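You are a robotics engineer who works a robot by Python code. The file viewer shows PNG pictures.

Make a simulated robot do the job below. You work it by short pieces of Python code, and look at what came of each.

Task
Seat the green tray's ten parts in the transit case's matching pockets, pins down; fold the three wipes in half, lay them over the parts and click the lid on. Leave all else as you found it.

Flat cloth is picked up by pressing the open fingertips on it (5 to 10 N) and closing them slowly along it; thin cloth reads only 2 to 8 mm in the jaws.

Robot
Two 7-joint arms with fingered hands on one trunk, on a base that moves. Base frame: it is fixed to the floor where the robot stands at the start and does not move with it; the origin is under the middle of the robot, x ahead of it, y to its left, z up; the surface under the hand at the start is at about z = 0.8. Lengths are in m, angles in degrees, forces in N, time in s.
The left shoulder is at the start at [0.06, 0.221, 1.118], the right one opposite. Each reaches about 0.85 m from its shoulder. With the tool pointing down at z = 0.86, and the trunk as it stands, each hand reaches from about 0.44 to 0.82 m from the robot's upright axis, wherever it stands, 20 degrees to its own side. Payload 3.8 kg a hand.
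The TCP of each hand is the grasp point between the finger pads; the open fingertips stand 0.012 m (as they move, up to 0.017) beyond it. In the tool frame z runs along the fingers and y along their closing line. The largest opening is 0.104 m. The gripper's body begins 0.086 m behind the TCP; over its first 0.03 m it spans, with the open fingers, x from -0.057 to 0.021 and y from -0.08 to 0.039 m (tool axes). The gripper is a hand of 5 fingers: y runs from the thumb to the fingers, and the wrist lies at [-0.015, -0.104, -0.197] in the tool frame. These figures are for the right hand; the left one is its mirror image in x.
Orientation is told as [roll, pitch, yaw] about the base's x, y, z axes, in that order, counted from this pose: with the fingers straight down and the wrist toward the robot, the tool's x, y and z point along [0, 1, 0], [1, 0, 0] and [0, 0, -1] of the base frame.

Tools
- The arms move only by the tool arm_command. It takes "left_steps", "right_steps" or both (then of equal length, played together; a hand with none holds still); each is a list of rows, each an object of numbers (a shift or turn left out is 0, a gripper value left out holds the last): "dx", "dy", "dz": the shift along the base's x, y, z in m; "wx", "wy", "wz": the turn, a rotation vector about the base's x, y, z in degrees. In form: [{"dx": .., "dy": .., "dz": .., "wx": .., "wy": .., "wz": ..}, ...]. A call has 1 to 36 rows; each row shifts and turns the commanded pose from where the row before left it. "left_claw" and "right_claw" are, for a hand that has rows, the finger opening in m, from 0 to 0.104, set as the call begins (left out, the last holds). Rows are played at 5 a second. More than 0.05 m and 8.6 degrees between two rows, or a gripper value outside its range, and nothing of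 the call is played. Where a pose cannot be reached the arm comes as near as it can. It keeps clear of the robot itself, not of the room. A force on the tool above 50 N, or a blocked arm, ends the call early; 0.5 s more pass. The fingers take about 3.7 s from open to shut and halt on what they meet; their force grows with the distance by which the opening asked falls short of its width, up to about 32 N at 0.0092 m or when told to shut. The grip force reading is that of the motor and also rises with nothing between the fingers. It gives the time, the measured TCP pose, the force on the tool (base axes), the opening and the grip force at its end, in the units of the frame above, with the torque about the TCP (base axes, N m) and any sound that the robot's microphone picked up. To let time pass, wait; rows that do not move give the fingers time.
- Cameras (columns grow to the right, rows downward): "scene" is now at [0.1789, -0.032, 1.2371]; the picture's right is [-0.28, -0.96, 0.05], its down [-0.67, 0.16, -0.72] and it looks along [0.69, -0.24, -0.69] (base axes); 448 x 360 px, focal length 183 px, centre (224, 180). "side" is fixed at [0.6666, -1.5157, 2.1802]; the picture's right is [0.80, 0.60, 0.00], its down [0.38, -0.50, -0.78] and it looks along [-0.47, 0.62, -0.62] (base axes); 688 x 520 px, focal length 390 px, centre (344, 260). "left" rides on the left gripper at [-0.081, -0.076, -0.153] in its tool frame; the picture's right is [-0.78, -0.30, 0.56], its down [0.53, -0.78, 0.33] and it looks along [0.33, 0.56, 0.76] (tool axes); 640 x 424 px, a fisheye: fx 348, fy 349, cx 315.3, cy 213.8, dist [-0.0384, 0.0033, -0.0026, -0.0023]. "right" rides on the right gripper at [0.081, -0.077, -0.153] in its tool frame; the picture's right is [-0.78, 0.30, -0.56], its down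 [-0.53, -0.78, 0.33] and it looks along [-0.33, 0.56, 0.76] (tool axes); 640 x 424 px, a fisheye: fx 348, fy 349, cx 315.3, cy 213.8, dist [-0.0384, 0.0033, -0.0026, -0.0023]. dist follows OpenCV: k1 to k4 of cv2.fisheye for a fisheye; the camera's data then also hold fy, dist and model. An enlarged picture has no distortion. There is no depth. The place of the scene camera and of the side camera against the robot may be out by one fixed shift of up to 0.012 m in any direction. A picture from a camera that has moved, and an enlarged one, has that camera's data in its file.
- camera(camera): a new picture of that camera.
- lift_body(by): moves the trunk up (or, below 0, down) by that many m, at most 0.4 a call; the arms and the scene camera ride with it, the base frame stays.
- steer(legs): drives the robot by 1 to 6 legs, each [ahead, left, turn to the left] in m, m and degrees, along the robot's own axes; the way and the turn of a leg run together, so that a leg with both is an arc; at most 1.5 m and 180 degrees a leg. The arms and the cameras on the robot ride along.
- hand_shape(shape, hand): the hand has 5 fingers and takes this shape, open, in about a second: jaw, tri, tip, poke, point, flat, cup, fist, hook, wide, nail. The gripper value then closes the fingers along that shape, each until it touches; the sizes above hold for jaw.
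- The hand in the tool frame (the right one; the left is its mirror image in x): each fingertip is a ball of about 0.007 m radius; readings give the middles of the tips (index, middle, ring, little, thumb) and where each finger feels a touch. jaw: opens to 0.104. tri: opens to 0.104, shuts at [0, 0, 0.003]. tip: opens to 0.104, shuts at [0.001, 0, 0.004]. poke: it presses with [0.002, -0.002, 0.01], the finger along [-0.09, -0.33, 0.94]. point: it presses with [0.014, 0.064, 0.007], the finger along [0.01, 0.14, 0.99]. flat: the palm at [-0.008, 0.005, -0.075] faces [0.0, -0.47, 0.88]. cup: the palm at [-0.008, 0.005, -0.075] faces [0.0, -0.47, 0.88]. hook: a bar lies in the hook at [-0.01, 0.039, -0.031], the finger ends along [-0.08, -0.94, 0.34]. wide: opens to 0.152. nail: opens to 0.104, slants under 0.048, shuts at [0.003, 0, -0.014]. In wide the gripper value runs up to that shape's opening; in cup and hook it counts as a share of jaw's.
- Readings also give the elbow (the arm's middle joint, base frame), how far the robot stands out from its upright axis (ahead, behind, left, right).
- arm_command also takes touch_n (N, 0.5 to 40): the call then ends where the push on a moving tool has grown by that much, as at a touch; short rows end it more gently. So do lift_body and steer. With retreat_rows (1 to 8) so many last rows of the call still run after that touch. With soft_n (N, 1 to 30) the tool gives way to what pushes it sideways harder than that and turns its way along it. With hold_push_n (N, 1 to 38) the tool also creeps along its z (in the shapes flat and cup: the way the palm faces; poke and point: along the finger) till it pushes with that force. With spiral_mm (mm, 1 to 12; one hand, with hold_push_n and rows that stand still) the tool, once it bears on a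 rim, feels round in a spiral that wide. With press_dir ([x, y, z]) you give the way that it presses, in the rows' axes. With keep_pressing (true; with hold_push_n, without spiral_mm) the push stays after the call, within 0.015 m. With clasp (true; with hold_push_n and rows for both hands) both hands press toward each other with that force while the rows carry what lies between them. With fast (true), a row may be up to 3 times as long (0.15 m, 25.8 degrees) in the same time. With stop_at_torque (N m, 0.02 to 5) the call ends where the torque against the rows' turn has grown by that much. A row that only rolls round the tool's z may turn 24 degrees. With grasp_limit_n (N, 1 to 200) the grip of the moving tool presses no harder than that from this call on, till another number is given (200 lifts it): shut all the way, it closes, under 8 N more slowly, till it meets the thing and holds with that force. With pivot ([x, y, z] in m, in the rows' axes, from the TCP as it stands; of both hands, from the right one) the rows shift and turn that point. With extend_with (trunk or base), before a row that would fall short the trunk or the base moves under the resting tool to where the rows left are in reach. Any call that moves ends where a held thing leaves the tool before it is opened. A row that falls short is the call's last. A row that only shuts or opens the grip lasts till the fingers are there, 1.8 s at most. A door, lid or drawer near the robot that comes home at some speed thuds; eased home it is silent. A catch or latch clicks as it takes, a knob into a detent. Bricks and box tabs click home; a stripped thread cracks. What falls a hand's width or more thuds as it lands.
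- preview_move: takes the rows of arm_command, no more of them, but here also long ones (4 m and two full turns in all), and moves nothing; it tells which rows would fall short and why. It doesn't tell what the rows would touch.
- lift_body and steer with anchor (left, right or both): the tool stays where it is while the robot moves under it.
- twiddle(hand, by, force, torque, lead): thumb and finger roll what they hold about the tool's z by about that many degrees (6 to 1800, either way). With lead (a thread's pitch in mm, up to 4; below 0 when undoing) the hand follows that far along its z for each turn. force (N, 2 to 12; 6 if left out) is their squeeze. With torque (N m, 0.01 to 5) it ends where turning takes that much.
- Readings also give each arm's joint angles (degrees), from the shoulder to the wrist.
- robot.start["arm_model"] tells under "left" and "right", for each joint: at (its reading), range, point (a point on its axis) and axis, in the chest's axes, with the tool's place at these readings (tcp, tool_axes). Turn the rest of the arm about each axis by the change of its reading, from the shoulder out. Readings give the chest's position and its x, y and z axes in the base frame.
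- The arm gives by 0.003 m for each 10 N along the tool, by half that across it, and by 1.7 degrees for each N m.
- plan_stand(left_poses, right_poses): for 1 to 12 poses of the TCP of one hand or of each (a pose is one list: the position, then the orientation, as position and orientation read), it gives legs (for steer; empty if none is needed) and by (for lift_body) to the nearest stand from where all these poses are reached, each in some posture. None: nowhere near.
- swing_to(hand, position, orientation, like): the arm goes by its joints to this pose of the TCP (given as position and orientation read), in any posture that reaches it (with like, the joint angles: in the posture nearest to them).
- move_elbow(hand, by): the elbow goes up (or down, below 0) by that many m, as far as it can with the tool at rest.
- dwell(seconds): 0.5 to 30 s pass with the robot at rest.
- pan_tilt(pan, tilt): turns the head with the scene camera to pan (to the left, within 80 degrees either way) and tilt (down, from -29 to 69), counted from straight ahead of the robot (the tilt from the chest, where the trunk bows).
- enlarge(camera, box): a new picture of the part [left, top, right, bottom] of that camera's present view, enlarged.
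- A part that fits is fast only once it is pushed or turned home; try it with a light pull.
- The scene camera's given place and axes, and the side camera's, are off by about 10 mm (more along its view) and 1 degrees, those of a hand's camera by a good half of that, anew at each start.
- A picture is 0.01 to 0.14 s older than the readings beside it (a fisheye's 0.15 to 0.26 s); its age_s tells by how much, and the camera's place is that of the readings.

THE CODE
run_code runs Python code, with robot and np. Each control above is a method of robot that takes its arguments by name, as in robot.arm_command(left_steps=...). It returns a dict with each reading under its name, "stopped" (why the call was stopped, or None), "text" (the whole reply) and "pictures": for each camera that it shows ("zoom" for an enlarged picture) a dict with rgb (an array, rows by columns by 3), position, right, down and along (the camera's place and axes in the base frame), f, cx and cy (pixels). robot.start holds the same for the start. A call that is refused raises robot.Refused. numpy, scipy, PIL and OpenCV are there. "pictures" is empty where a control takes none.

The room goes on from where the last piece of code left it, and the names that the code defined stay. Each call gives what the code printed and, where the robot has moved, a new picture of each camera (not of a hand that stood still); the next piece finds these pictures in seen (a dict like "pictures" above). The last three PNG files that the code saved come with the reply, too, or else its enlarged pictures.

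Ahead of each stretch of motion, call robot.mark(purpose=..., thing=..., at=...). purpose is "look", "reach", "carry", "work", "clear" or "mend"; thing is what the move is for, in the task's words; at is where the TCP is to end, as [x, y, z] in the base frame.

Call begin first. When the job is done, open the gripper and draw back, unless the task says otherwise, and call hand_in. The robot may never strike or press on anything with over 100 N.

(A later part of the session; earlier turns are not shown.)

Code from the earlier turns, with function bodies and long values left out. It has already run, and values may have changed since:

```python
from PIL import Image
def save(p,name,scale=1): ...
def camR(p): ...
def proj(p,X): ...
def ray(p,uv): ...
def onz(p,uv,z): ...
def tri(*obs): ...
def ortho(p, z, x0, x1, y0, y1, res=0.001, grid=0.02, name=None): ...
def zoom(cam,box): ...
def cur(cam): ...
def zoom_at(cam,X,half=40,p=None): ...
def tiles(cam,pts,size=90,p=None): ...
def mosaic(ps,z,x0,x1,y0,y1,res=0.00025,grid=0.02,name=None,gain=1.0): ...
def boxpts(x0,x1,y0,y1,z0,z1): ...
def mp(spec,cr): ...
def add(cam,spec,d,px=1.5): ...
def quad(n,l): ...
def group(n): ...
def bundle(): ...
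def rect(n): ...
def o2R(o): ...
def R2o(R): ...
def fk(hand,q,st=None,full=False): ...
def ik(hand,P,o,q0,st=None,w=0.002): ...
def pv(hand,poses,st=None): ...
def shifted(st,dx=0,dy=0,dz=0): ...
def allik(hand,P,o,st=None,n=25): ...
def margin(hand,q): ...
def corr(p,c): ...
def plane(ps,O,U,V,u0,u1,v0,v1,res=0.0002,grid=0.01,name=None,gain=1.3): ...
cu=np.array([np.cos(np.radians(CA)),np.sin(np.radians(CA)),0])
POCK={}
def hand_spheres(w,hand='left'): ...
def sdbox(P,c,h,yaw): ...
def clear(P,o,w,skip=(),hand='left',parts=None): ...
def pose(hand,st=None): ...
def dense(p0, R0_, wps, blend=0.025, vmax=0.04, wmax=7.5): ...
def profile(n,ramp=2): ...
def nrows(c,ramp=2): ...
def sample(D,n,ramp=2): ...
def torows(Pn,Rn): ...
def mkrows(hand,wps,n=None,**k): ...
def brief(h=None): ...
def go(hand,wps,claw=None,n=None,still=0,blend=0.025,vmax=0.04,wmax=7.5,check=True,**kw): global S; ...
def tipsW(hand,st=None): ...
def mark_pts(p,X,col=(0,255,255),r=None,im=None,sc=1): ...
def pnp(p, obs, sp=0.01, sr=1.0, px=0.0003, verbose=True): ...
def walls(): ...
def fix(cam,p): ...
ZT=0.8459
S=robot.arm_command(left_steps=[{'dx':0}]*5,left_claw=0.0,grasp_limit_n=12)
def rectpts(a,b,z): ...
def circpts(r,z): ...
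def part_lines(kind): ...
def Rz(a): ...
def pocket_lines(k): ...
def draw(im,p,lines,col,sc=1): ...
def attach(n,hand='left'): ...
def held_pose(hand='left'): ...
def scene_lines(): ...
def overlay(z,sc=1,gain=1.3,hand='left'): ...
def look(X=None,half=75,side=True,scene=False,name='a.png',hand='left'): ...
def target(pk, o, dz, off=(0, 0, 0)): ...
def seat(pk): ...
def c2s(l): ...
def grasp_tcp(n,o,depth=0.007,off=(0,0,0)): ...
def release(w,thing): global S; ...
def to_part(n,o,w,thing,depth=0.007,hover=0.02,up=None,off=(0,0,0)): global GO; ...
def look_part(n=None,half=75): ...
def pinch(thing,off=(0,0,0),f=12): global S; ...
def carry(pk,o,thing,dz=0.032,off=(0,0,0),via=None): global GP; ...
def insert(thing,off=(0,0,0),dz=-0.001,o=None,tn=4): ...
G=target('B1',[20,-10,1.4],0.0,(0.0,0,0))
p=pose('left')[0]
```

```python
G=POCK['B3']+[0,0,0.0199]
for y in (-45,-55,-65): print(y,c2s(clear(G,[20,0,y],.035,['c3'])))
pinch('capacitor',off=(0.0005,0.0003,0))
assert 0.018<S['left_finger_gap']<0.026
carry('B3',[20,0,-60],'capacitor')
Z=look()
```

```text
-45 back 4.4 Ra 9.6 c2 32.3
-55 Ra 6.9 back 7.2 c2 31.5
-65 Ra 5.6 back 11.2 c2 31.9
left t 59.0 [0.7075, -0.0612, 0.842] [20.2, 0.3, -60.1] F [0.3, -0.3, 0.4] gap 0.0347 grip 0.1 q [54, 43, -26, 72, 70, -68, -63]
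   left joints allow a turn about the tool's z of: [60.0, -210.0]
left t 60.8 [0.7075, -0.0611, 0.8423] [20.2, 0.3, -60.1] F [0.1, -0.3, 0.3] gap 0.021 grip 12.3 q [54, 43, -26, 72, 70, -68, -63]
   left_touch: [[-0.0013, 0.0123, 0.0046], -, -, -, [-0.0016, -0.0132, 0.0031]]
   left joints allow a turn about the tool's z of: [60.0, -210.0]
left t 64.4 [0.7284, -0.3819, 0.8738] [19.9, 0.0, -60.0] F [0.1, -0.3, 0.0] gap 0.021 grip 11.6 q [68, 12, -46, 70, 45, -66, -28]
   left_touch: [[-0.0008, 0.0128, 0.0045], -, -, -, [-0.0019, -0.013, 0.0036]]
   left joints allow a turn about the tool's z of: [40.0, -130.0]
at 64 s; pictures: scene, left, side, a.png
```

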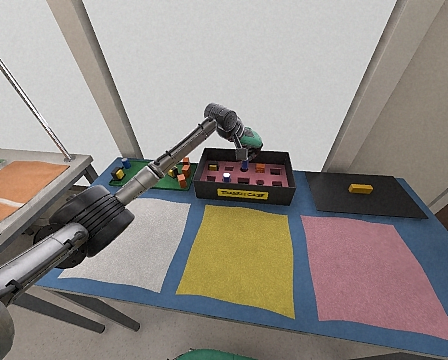

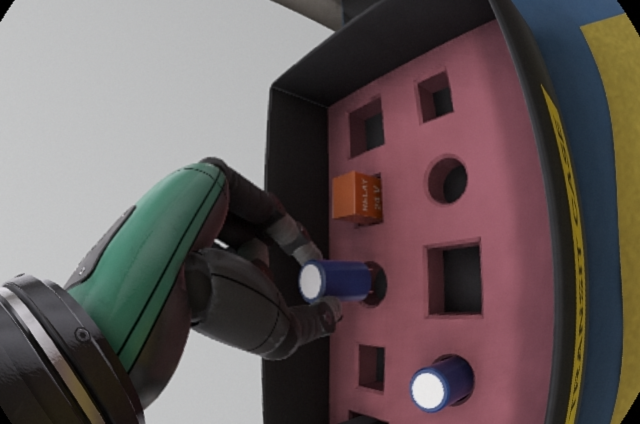

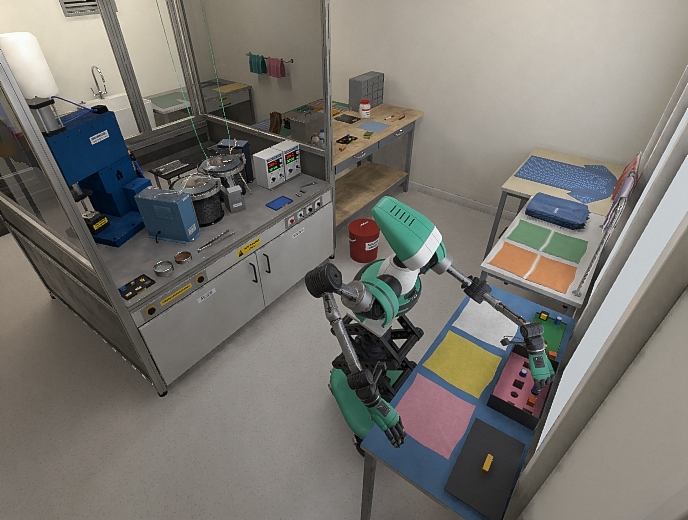

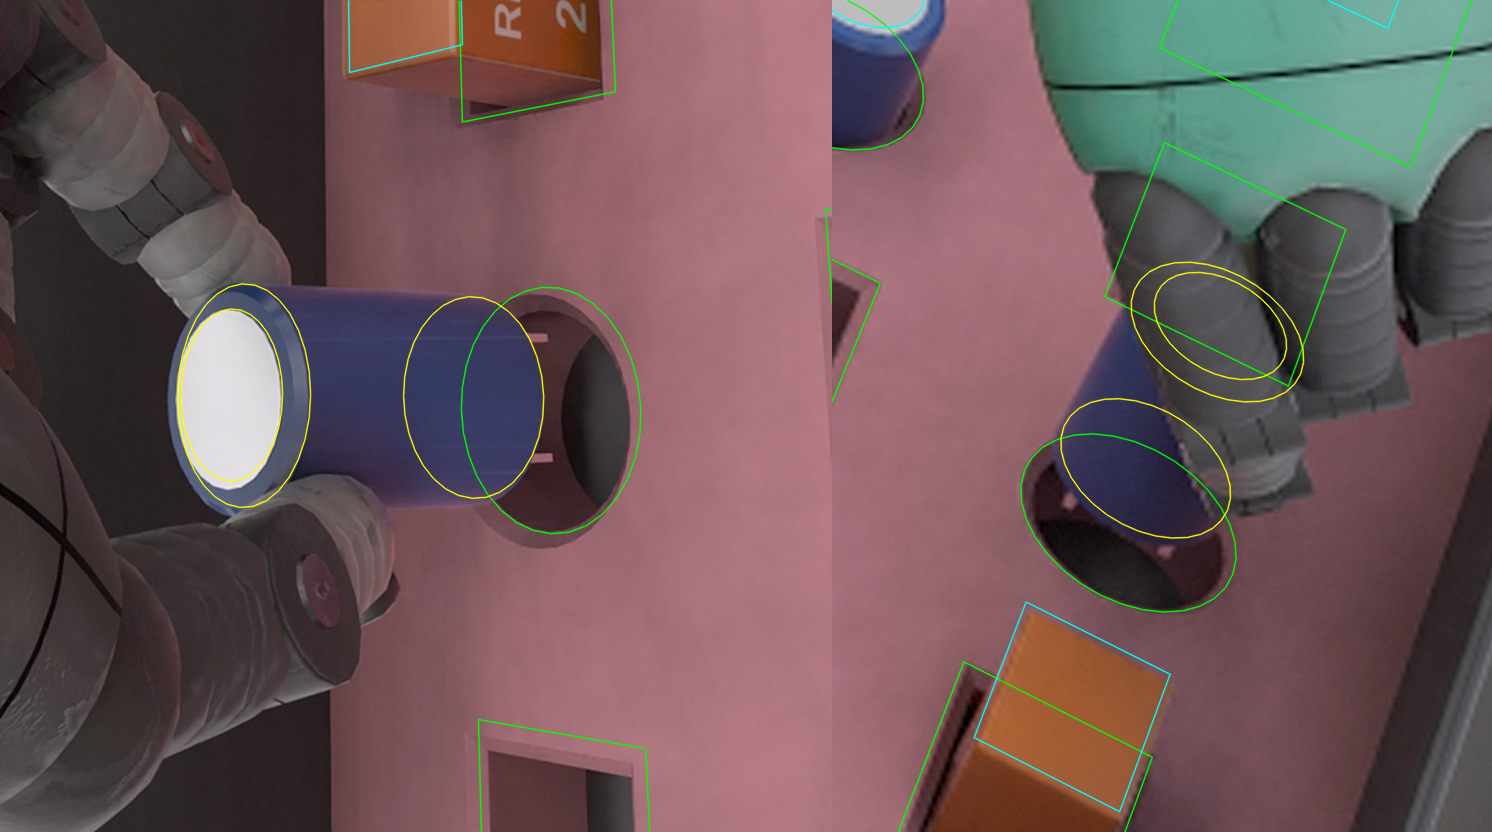

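```python
insert('capacitor',off=(0.0005,0.001,0))
assert held_pose()[0][2]-ZT<0.006
release(0.034,'capacitor'); seat('B3')
print(c2s(clear(grasp_tcp('Tc',[0,-8,-29.9],0.0125),[0,-8,-29.9],.041,['Tc'])))
to_part('Tc',[0,-8,-29.9],0.041,'transformer in the green tray',depth=0.0125,hover=0.026)
Z=look_part()
```

```text
left t 66.8 [0.7302, -0.3796, 0.8458] [19.9, -0.1, -60.0] F [-0.2, 0.1, 1.1] gap 0.021 grip 11.6 q [66, 12, -47, 69, 44, -63, -29]
STOPPED stopped in row 9 (left hand): the force on the tool changed by as much as was asked; the commanded pose now lies on the row's line, as far along as the tool got
   left_touch: [[-0.0006, 0.0123, 0.0043], -, -, -, [-0.001, -0.0132, 0.0017]]
   left joints allow a turn about the tool's z of: [40.0, -120.0]
   stopped in row 9 (left hand): the force on the tool changed by as much as was asked; the commanded pose now lies on the row's line, as far along as the tool got
height over tray level mm 3.9
left t 68.5 [0.7306, -0.3796, 0.8455] [19.8, -0.1, -60.1] F [0.1, 0.0, 0.0] gap 0.0347 grip 0.1 q [66, 12, -47, 69, 44, -63, -29]
   left joints allow a turn about the tool's z of: [40.0, -120.0]
Rb 7.1 Rc 17.0 Rd 41.9
left t 71.3 [0.686, -0.1256, 0.8629] [-0.1, -7.9, -29.7] F [0.0, 0.1, 0.1] gap 0.0403 grip 0.2 q [46, 40, -19, 86, 60, -67, -17]
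   left joints allow a turn about the tool's z of: [80.0, -120.0]
at 71 s; pictures: scene, left, side, a.png
```

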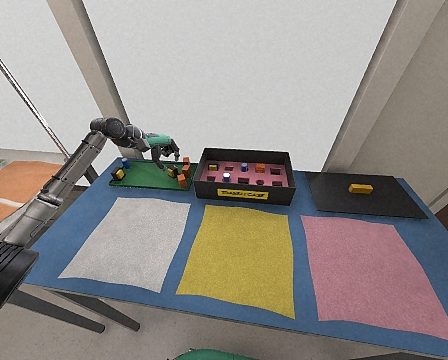

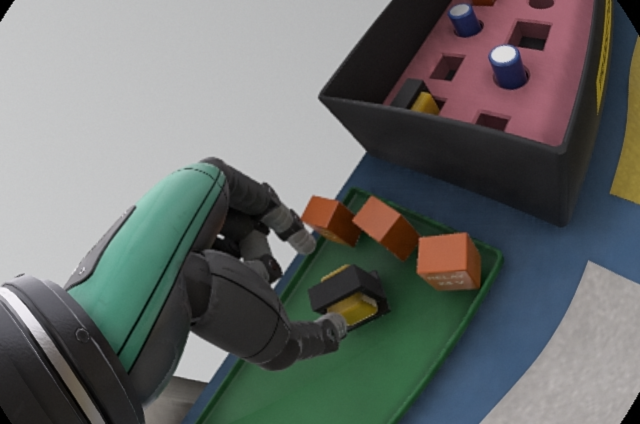

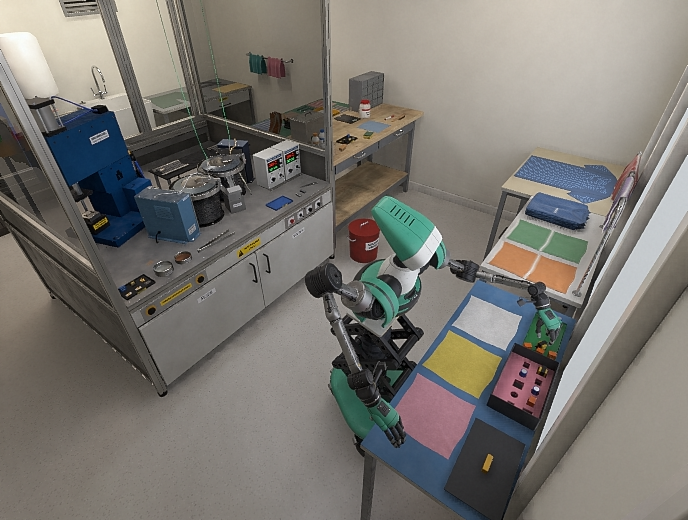

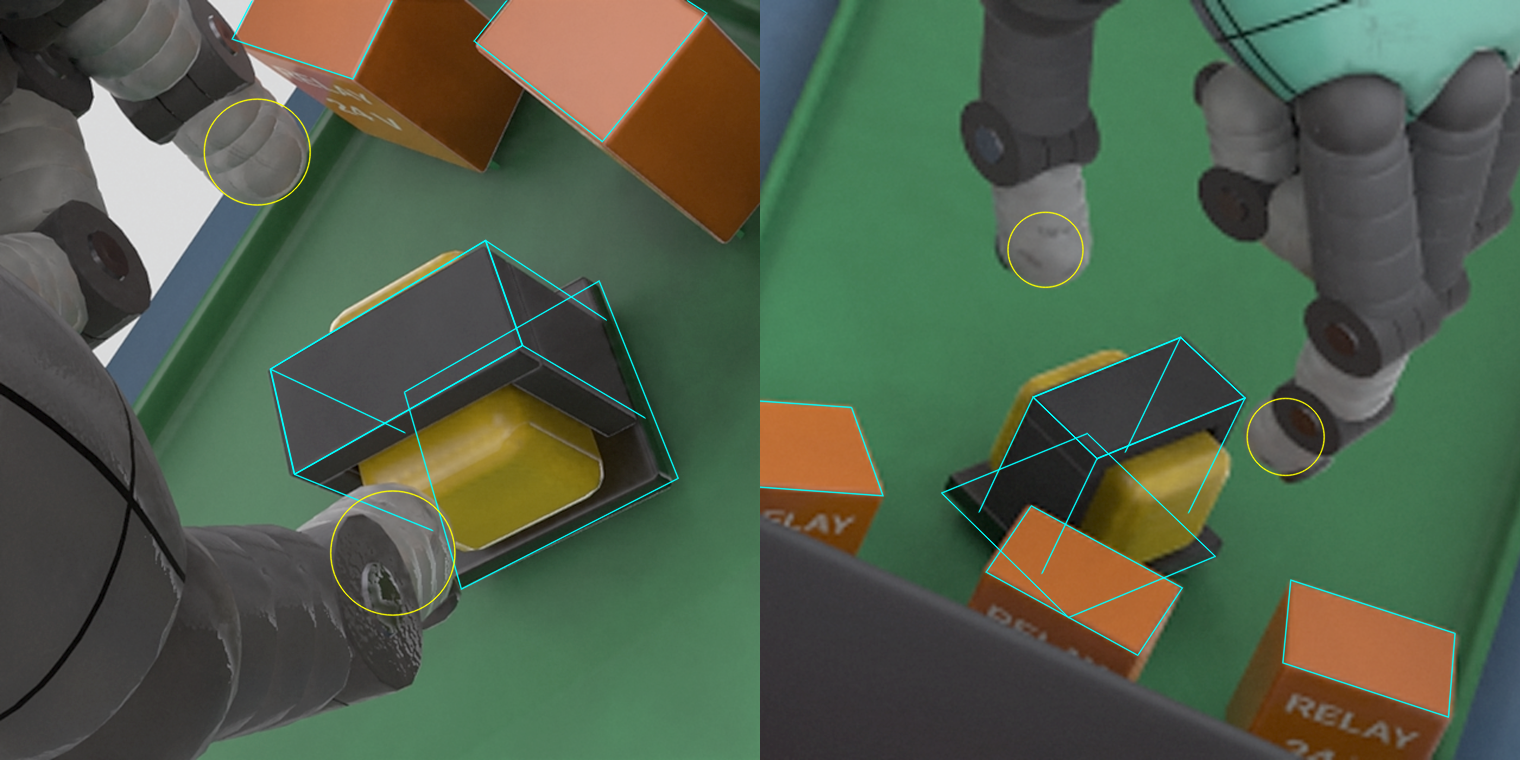

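```python
pinch('transformer')
assert 0.025<S['left_finger_gap']<0.032
carry('B5',[0,-10.5,1.4],'transformer',off=(-0.001,0.0005,0))
Z=look(scene=False)
zd=fix('side',zoom_at('side',pose('left')[0]+[0.015,0,0.015],18,fix('side',cur('side'))))
plane([zd],POCK['B5']*[1,1,0]+[0,0,0.882],cu,[0,0,-1],-0.06,0.06,-0.07,0.07,res=0.00016,name='b.png');
```

```text
left t 72.7 [0.6861, -0.1278, 0.8366] [0.0, -8.0, -30.0] F [0.2, 0.0, 0.3] gap 0.0403 grip 0.0 q [44, 39, -19, 85, 59, -64, -19]
   left joints allow a turn about the tool's z of: [70.0, -160.0]
left t 74.4 [0.6861, -0.1278, 0.8363] [0.0, -8.0, -30.0] F [0.1, 0.1, 0.1] gap 0.0269 grip 12.0 q [44, 39, -19, 85, 59, -64, -19]
   left_touch: [[0.0002, 0.015, 0.0029], -, -, -, [0.0007, -0.0166, 0.0029]]
   left joints allow a turn about the tool's z of: [70.0, -160.0]
left t 78.1 [0.7305, -0.4926, 0.8681] [0.2, -10.4, 1.3] F [-0.1, 0.1, -0.7] gap 0.0269 grip 11.9 q [81, -3, -74, 56, 23, -70, 64]
   left_touch: [[-0.0008, 0.015, 0.0034], -, -, -, [-0.0008, -0.0164, 0.0025]]
   left joints allow a turn about the tool's z of: [80.0, -30.0]
at 78 s; pictures: scene, left, side, a.png, b.png
```

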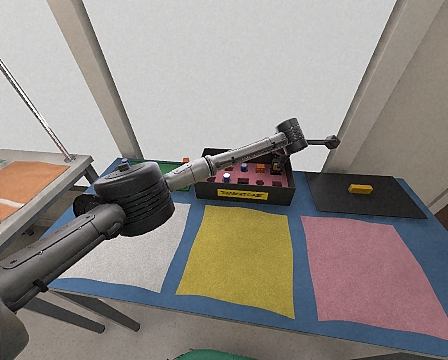

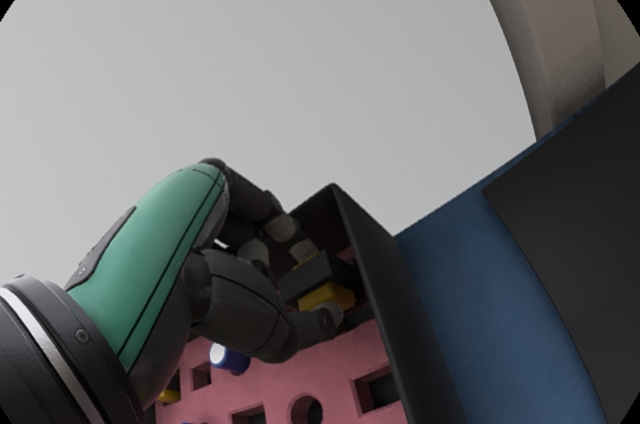

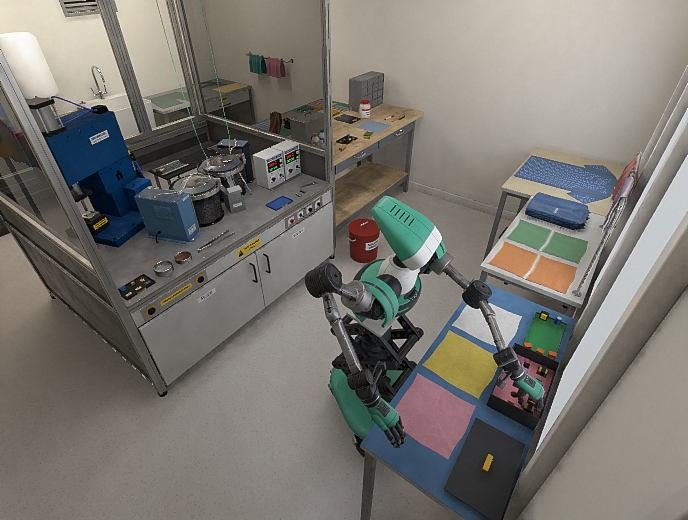

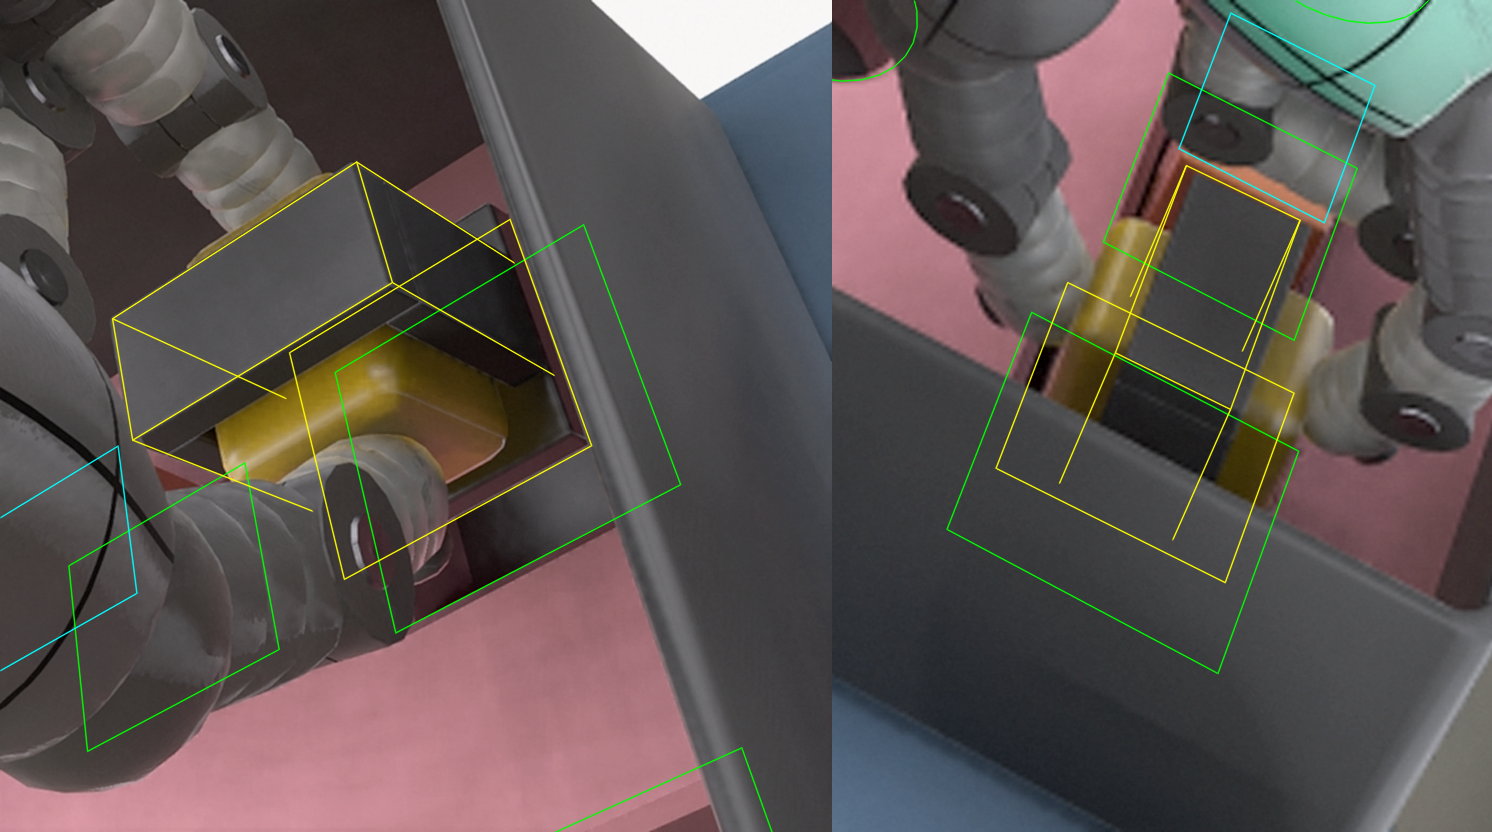

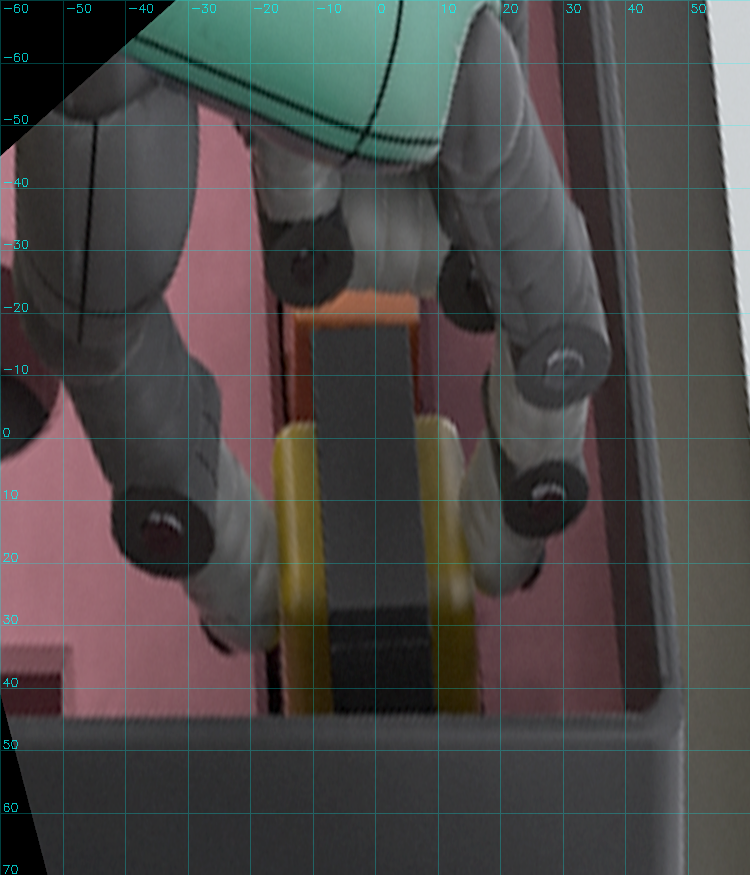

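```python
insert('transformer',off=(-0.0016,0.0005,0),dz=0.009)
Z=look()
```

```text
left t 79.8 [0.7296, -0.4919, 0.8454] [0.2, -10.4, 1.3] F [-0.1, -0.1, -1.0] gap 0.0272 grip 12.7 q [84, -2, -82, 56, 28, -66, 69]
   left_touch: [[-0.0006, 0.0156, 0.0036], -, -, -, [0.0002, -0.0164, 0.0031]]
   left joints allow a turn about the tool's z of: [80.0, -30.0]
height over tray level mm 9.0
at 80 s; pictures: scene, left, side, a.png
```

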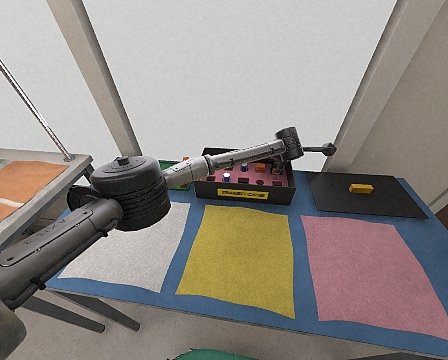

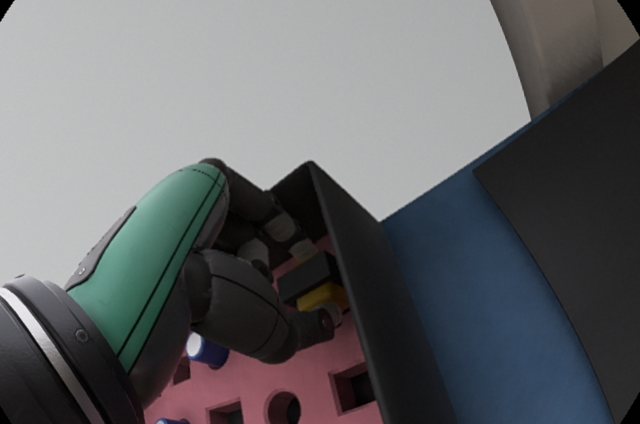

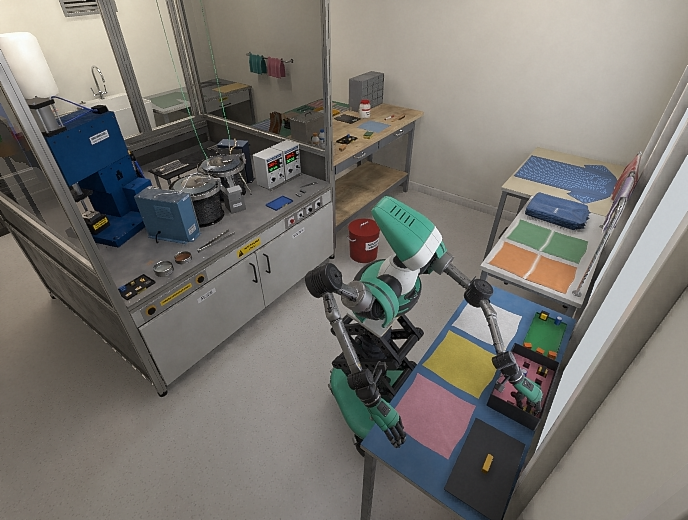

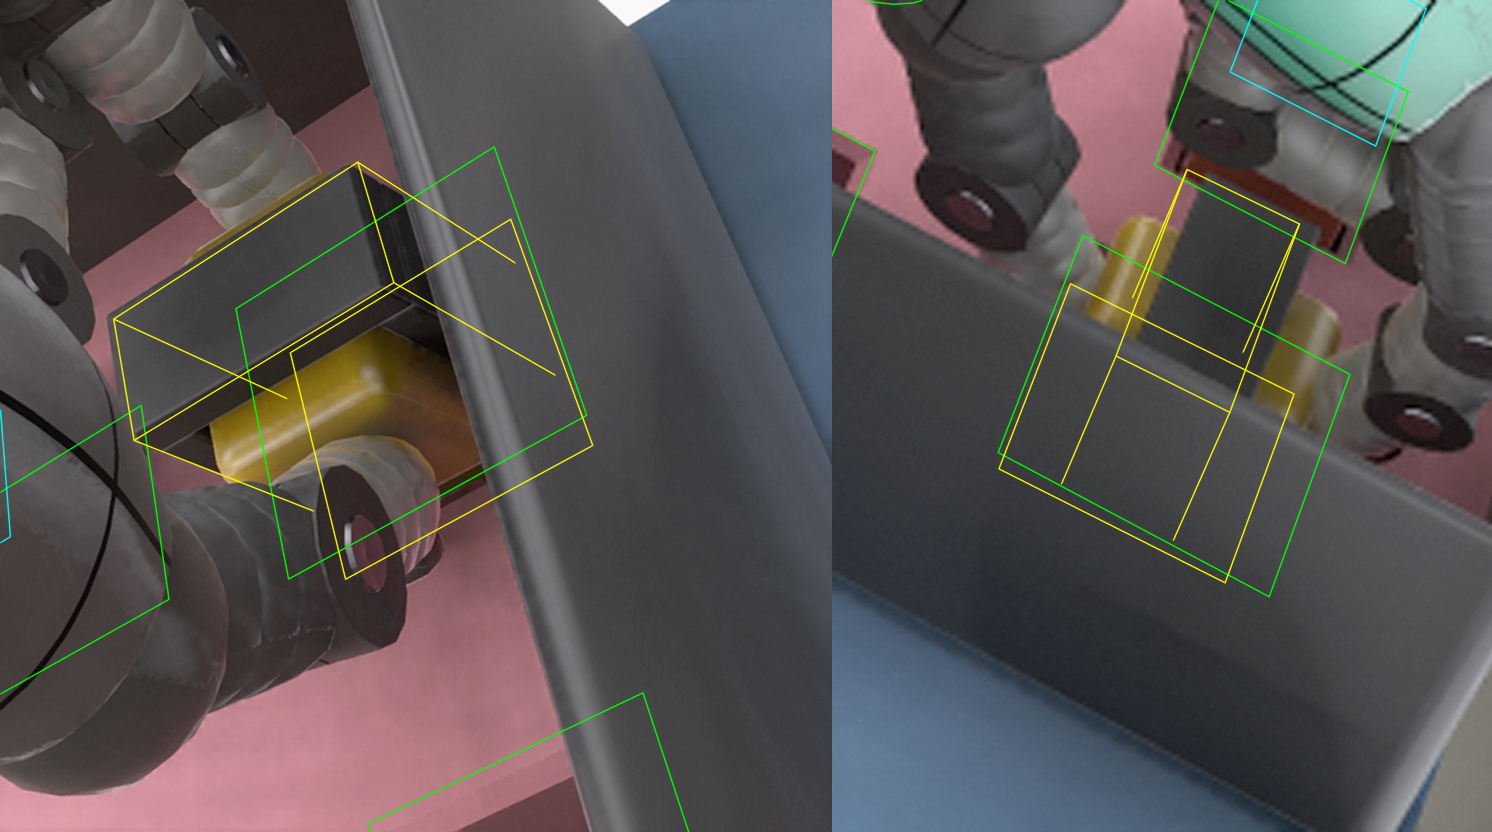

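```python
release(0.034,'transformer'); seat('B5')
print(c2s(clear(grasp_tcp('Rd',[0,0,-58.4]),[0,0,-58.4],.033,['Rd'])), '|', c2s(clear(POCK['F5']+[0,0,0.0199],[0,0,1.4],.033,['Rd'])))
to_part('Rd',[0,0,-58.4],None,'relay in the green tray',up=(-0.002,0,0))
Z=look_part()
zs=fix('scene',zoom_at('scene',POCK['B4'],30,fix('scene',cur('scene'))))
Image.fromarray(overlay(zs,2.5)).save('b.png')
```

```text
left t 81.3 [0.7298, -0.4917, 0.8457] [0.2, -10.4, 1.3] F [0.1, 0.0, 0.1] gap 0.0333 grip 0.0 q [84, -2, -82, 56, 28, -66, 69]
   left joints allow a turn about the tool's z of: [80.0, -30.0]
lw 10.0 Rc 21.6 Rb 45.1 | Tc 10.5 rw 17.9 front 27.9
left t 84.6 [0.6374, -0.1772, 0.8621] [-0.1, -0.4, -58.3] F [0.2, -0.2, 0.2] gap 0.0333 grip 0.1 q [76, 55, -66, 85, 97, -61, -36]
   left joints allow a turn about the tool's z of: [80.0, -210.0]
at 85 s; pictures: scene, left, side, a.png, b.png
```

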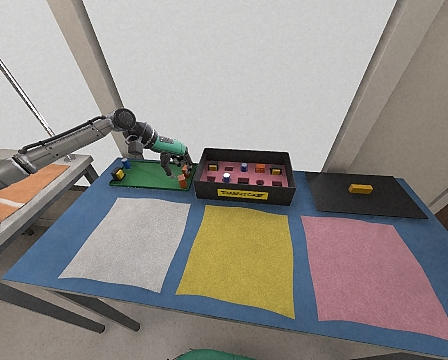

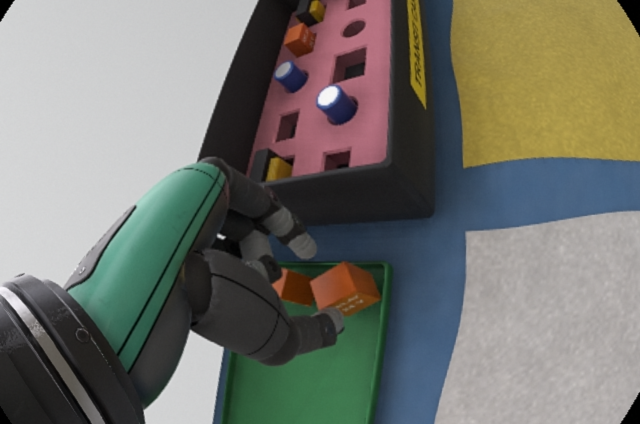

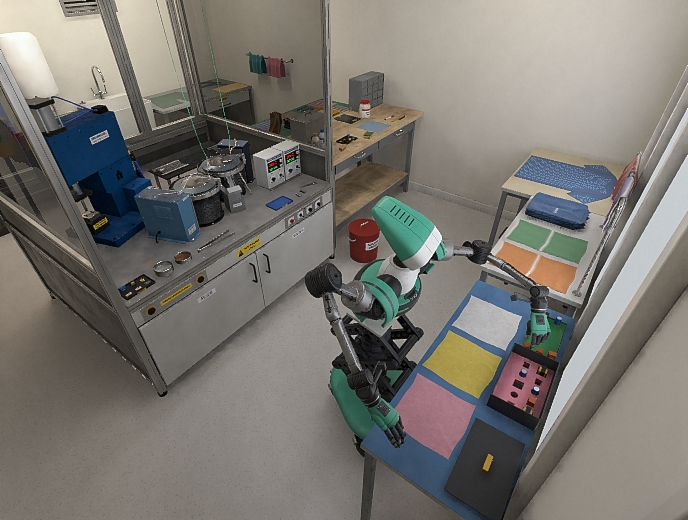

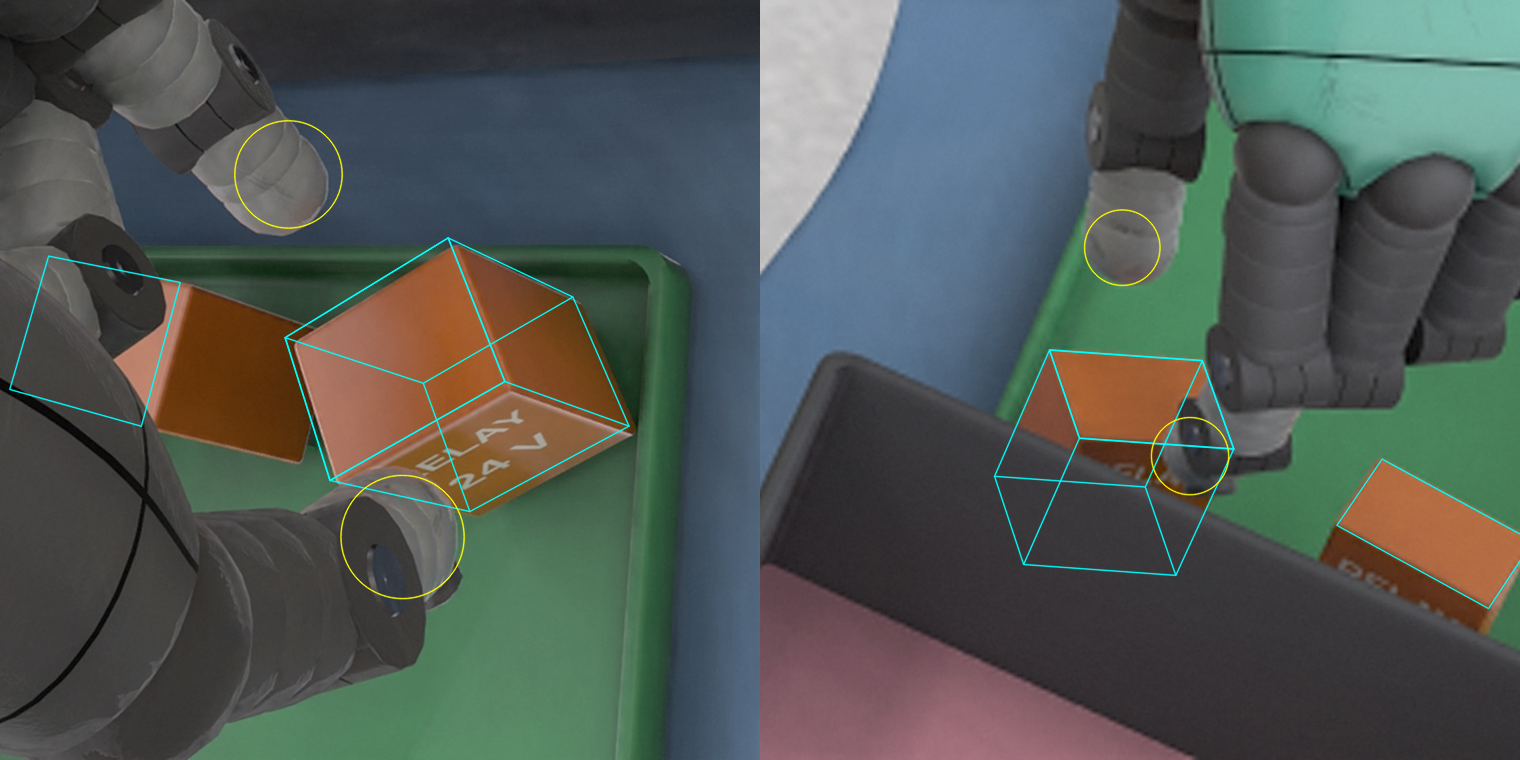

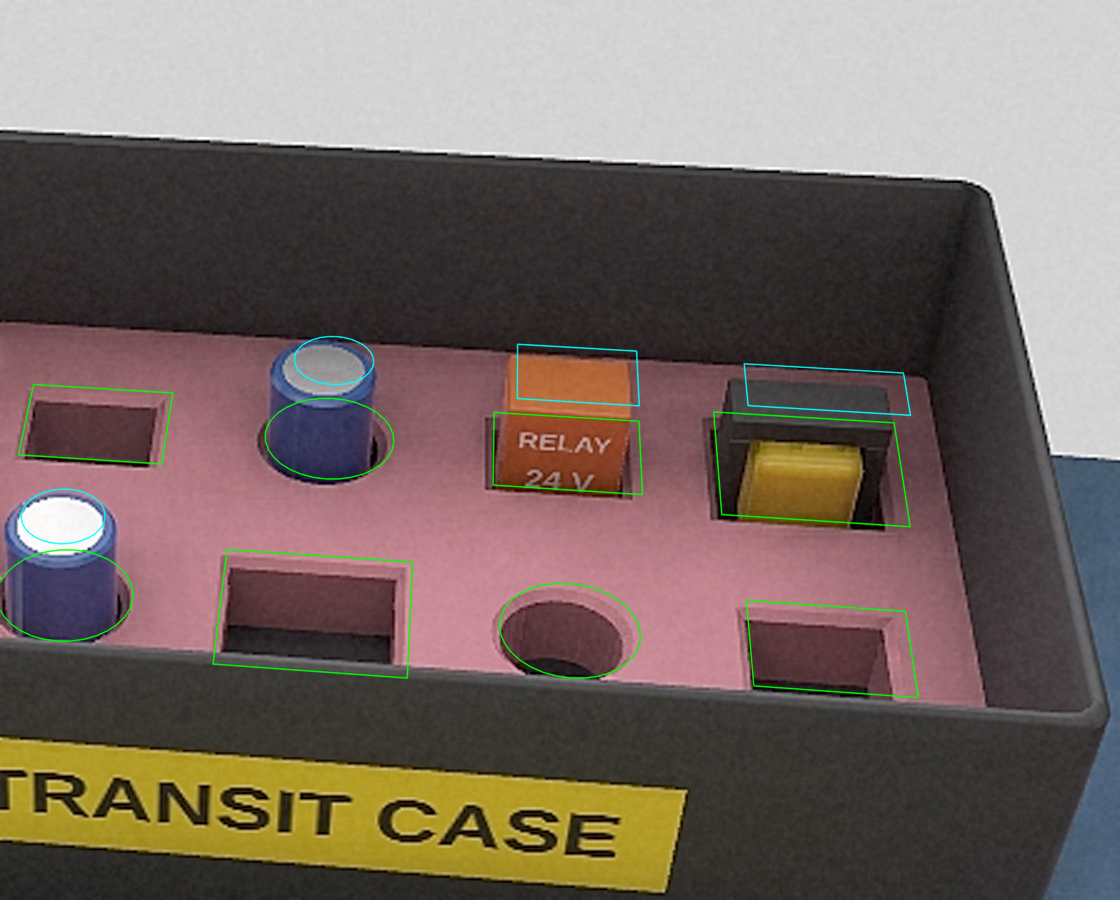

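```python
pinch('relay',off=(-0.0005,0.0006,0))
assert 0.016<S['left_finger_gap']<0.023
carry('F5',[0,0,1.4],'relay',off=(-0.0008,0.001,0))
Z=look(scene=False)
```

```text
left t 85.8 [0.6379, -0.1763, 0.8428] [0.1, 0.1, -58.3] F [0.1, -0.1, 0.3] gap 0.0333 grip 0.2 q [74, 54, -66, 84, 96, -60, -37]
   left joints allow a turn about the tool's z of: [80.0, -210.0]
left t 87.7 [0.6379, -0.1765, 0.8428] [0.1, 0.1, -58.3] F [0.2, -0.2, 0.2] gap 0.0162 grip 12.1 q [74, 54, -66, 84, 96, -60, -37]
   left_touch: [[-0.0011, 0.0084, 0.0036], -, -, -, [-0.0001, -0.0116, 0.0034]]
   left joints allow a turn about the tool's z of: [80.0, -210.0]
left t 91.1 [0.6704, -0.4933, 0.8747] [-0.1, 0.1, 1.3] F [-0.1, 0.0, -0.4] gap 0.0148 grip 11.4 q [89, 2, -83, 67, 44, -77, 69]
   left_touch: [[-0.001, 0.0089, 0.0038], -, -, -, [-0.0017, -0.0125, 0.0024]]
   left joints allow a turn about the tool's z of: [90.0, -40.0]
at 91 s; pictures: scene, left, side, a.png
```

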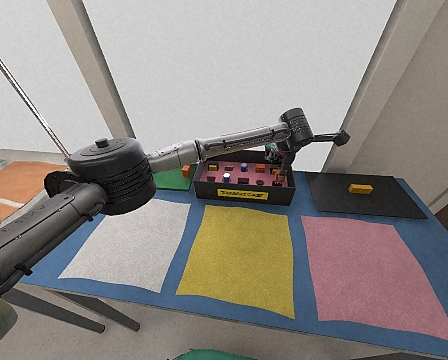

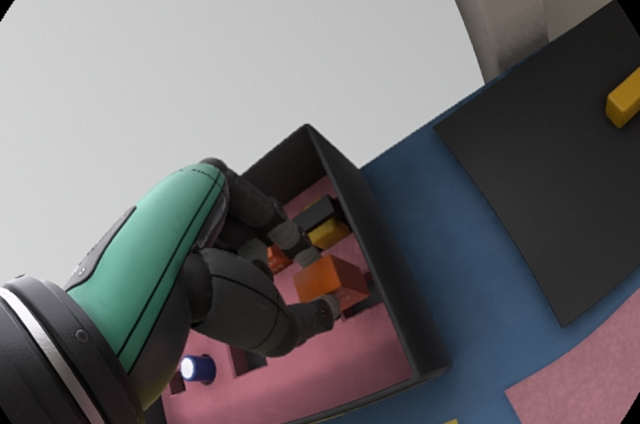

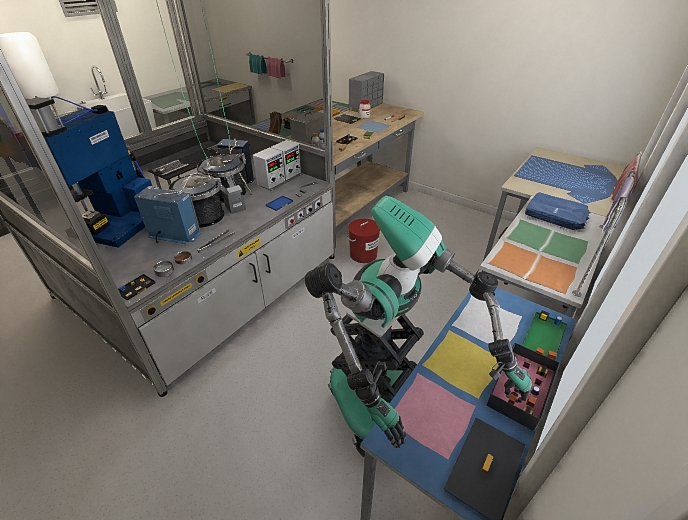

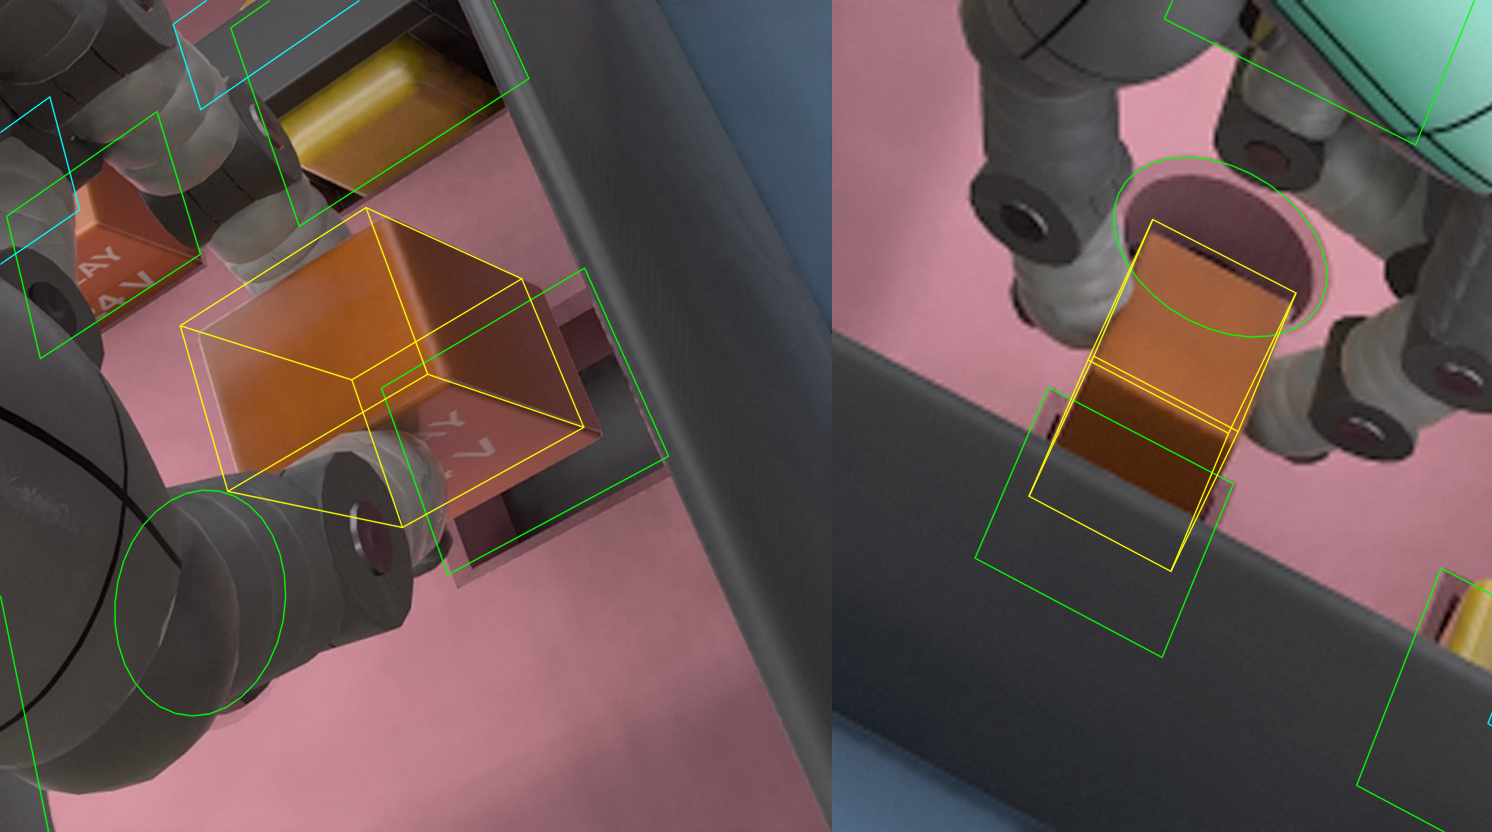

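```python
insert('relay',off=(-0.0003,0.001,0))
assert held_pose()[0][2]-ZT<0.0065
release(0.031,'relay'); seat('F5')
print(c2s(clear(grasp_tcp('Rc',[20,0,-96]),[20,0,-96],.031,['Rc'])))
to_part('Rc',[20,0,-96],None,'relay in the green tray')
Z=look_part()
```

```text
left t 93.5 [0.6698, -0.4915, 0.8456] [-0.2, 0.1, 1.3] F [0.3, 0.1, 0.9] gap 0.0148 grip 11.6 q [87, 2, -86, 66, 42, -74, 71]
STOPPED stopped in row 9 (left hand): the force on the tool changed by as much as was asked; the commanded pose now lies on the row's line, as far along as the tool got
   left_touch: [[-0.0007, 0.0092, 0.0048], -, -, -, [-0.0009, -0.0124, 0.0024]]
   left joints allow a turn about the tool's z of: [90.0, -40.0]
   stopped in row 9 (left hand): the force on the tool changed by as much as was asked; the commanded pose now lies on the row's line, as far along as the tool got
height over tray level mm 2.9
left t 95.2 [0.6699, -0.4915, 0.8451] [-0.2, 0.2, 1.3] F [-0.1, 0.2, 0.1] gap 0.03 grip 0.0 q [87, 2, -86, 66, 42, -74, 71]
   left joints allow a turn about the tool's z of: [90.0, -40.0]
lw 9.4 Rb 20.9 Tb 46.1
left t 99.6 [0.6891, -0.1771, 0.8621] [20.0, -0.2, -96.0] F [-0.1, -0.3, 0.1] gap 0.03 grip 0.0 q [79, 45, -67, 66, 108, -68, -91]
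   left joints allow a turn about the tool's z of: [90.0, -50.0]
at 100 s; pictures: scene, left, side, a.png
```

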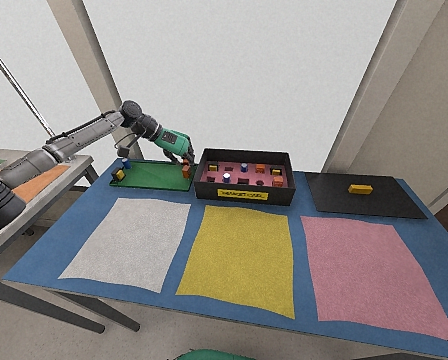

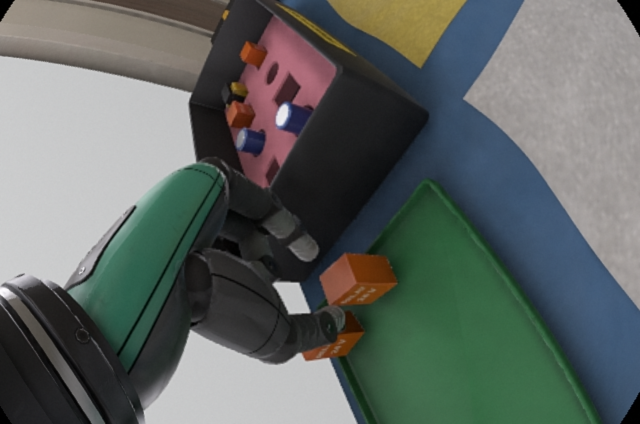

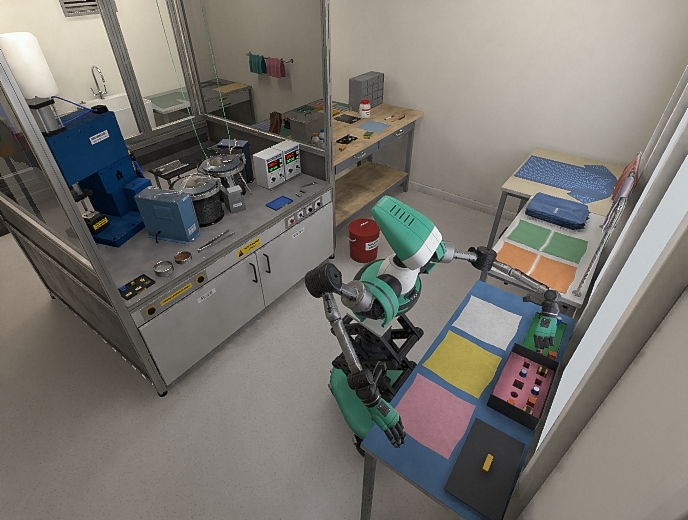

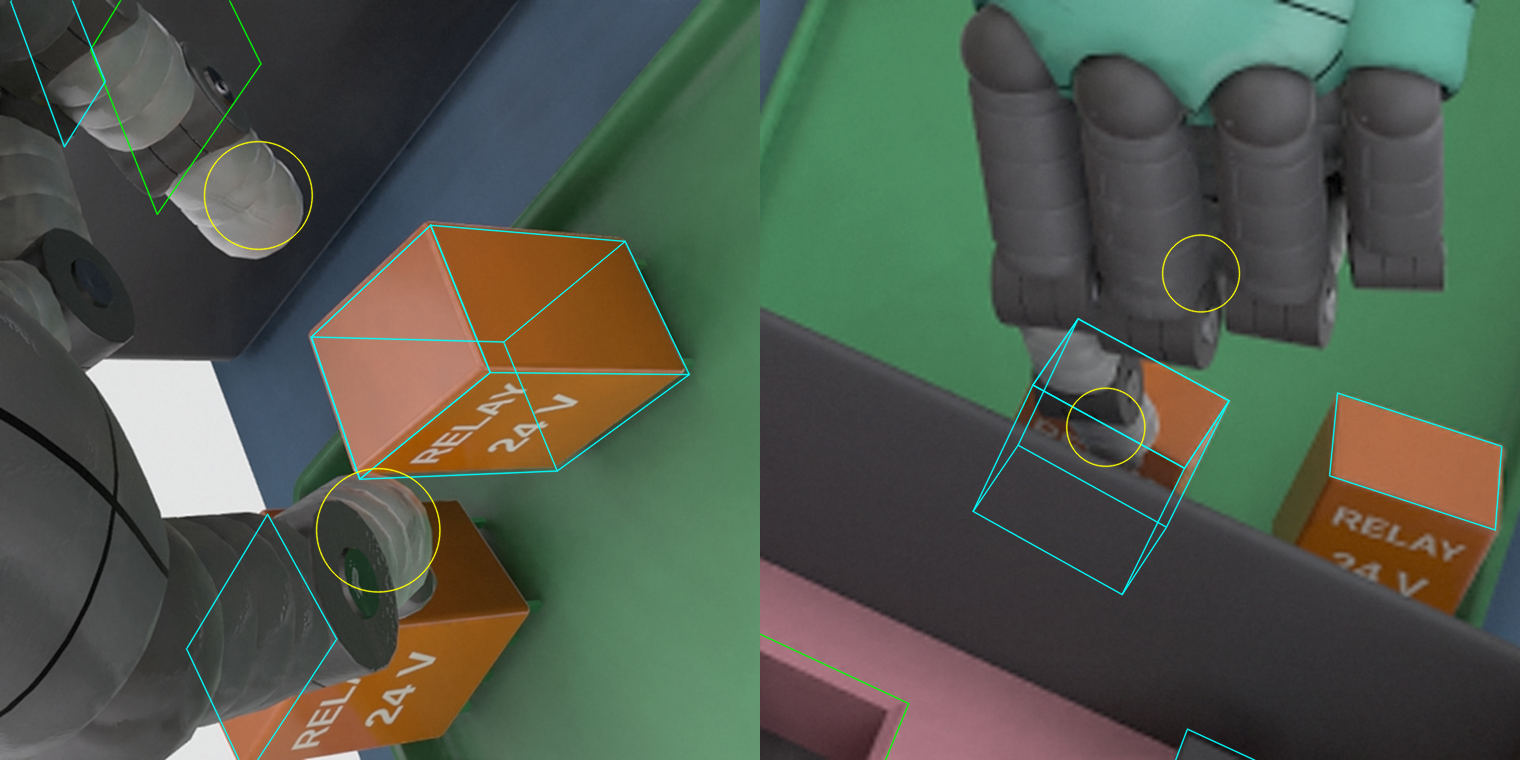

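```python
pinch('relay',off=(0,-0.0004,0))
assert 0.014<S['left_finger_gap']<0.023
carry('F1',[20,0,1.4],'relay',off=(-0.0005,0.0005,0))
Z=look(scene=False)
```

```text
left t 100.8 [0.6894, -0.1764, 0.8423] [20.1, -0.2, -95.9] F [0.0, -0.2, -0.1] gap 0.03 grip 0.1 q [78, 45, -69, 65, 110, -66, -93]
   left joints allow a turn about the tool's z of: [90.0, -50.0]
left t 102.5 [0.6894, -0.1764, 0.8421] [20.0, -0.2, -96.0] F [0.0, -0.1, 0.3] gap 0.0143 grip 11.9 q [78, 45, -69, 65, 110, -66, -93]
   left_touch: [[-0.0001, 0.0091, 0.0036], -, -, -, [-0.0001, -0.0118, 0.0037]]
   left joints allow a turn about the tool's z of: [90.0, -50.0]
left t 107.0 [0.6645, -0.27, 0.8746] [20.3, -0.2, 1.5] F [-0.4, 0.2, -0.5] gap 0.0143 grip 11.8 q [90, 30, -87, 91, 40, -86, 57]
   left_touch: [[-0.0007, 0.0095, 0.0041], -, -, -, [-0.0013, -0.012, 0.0028]]
   left joints allow a turn about the tool's z of: [110.0, -90.0]
at 107 s; pictures: scene, left, side, a.png
```

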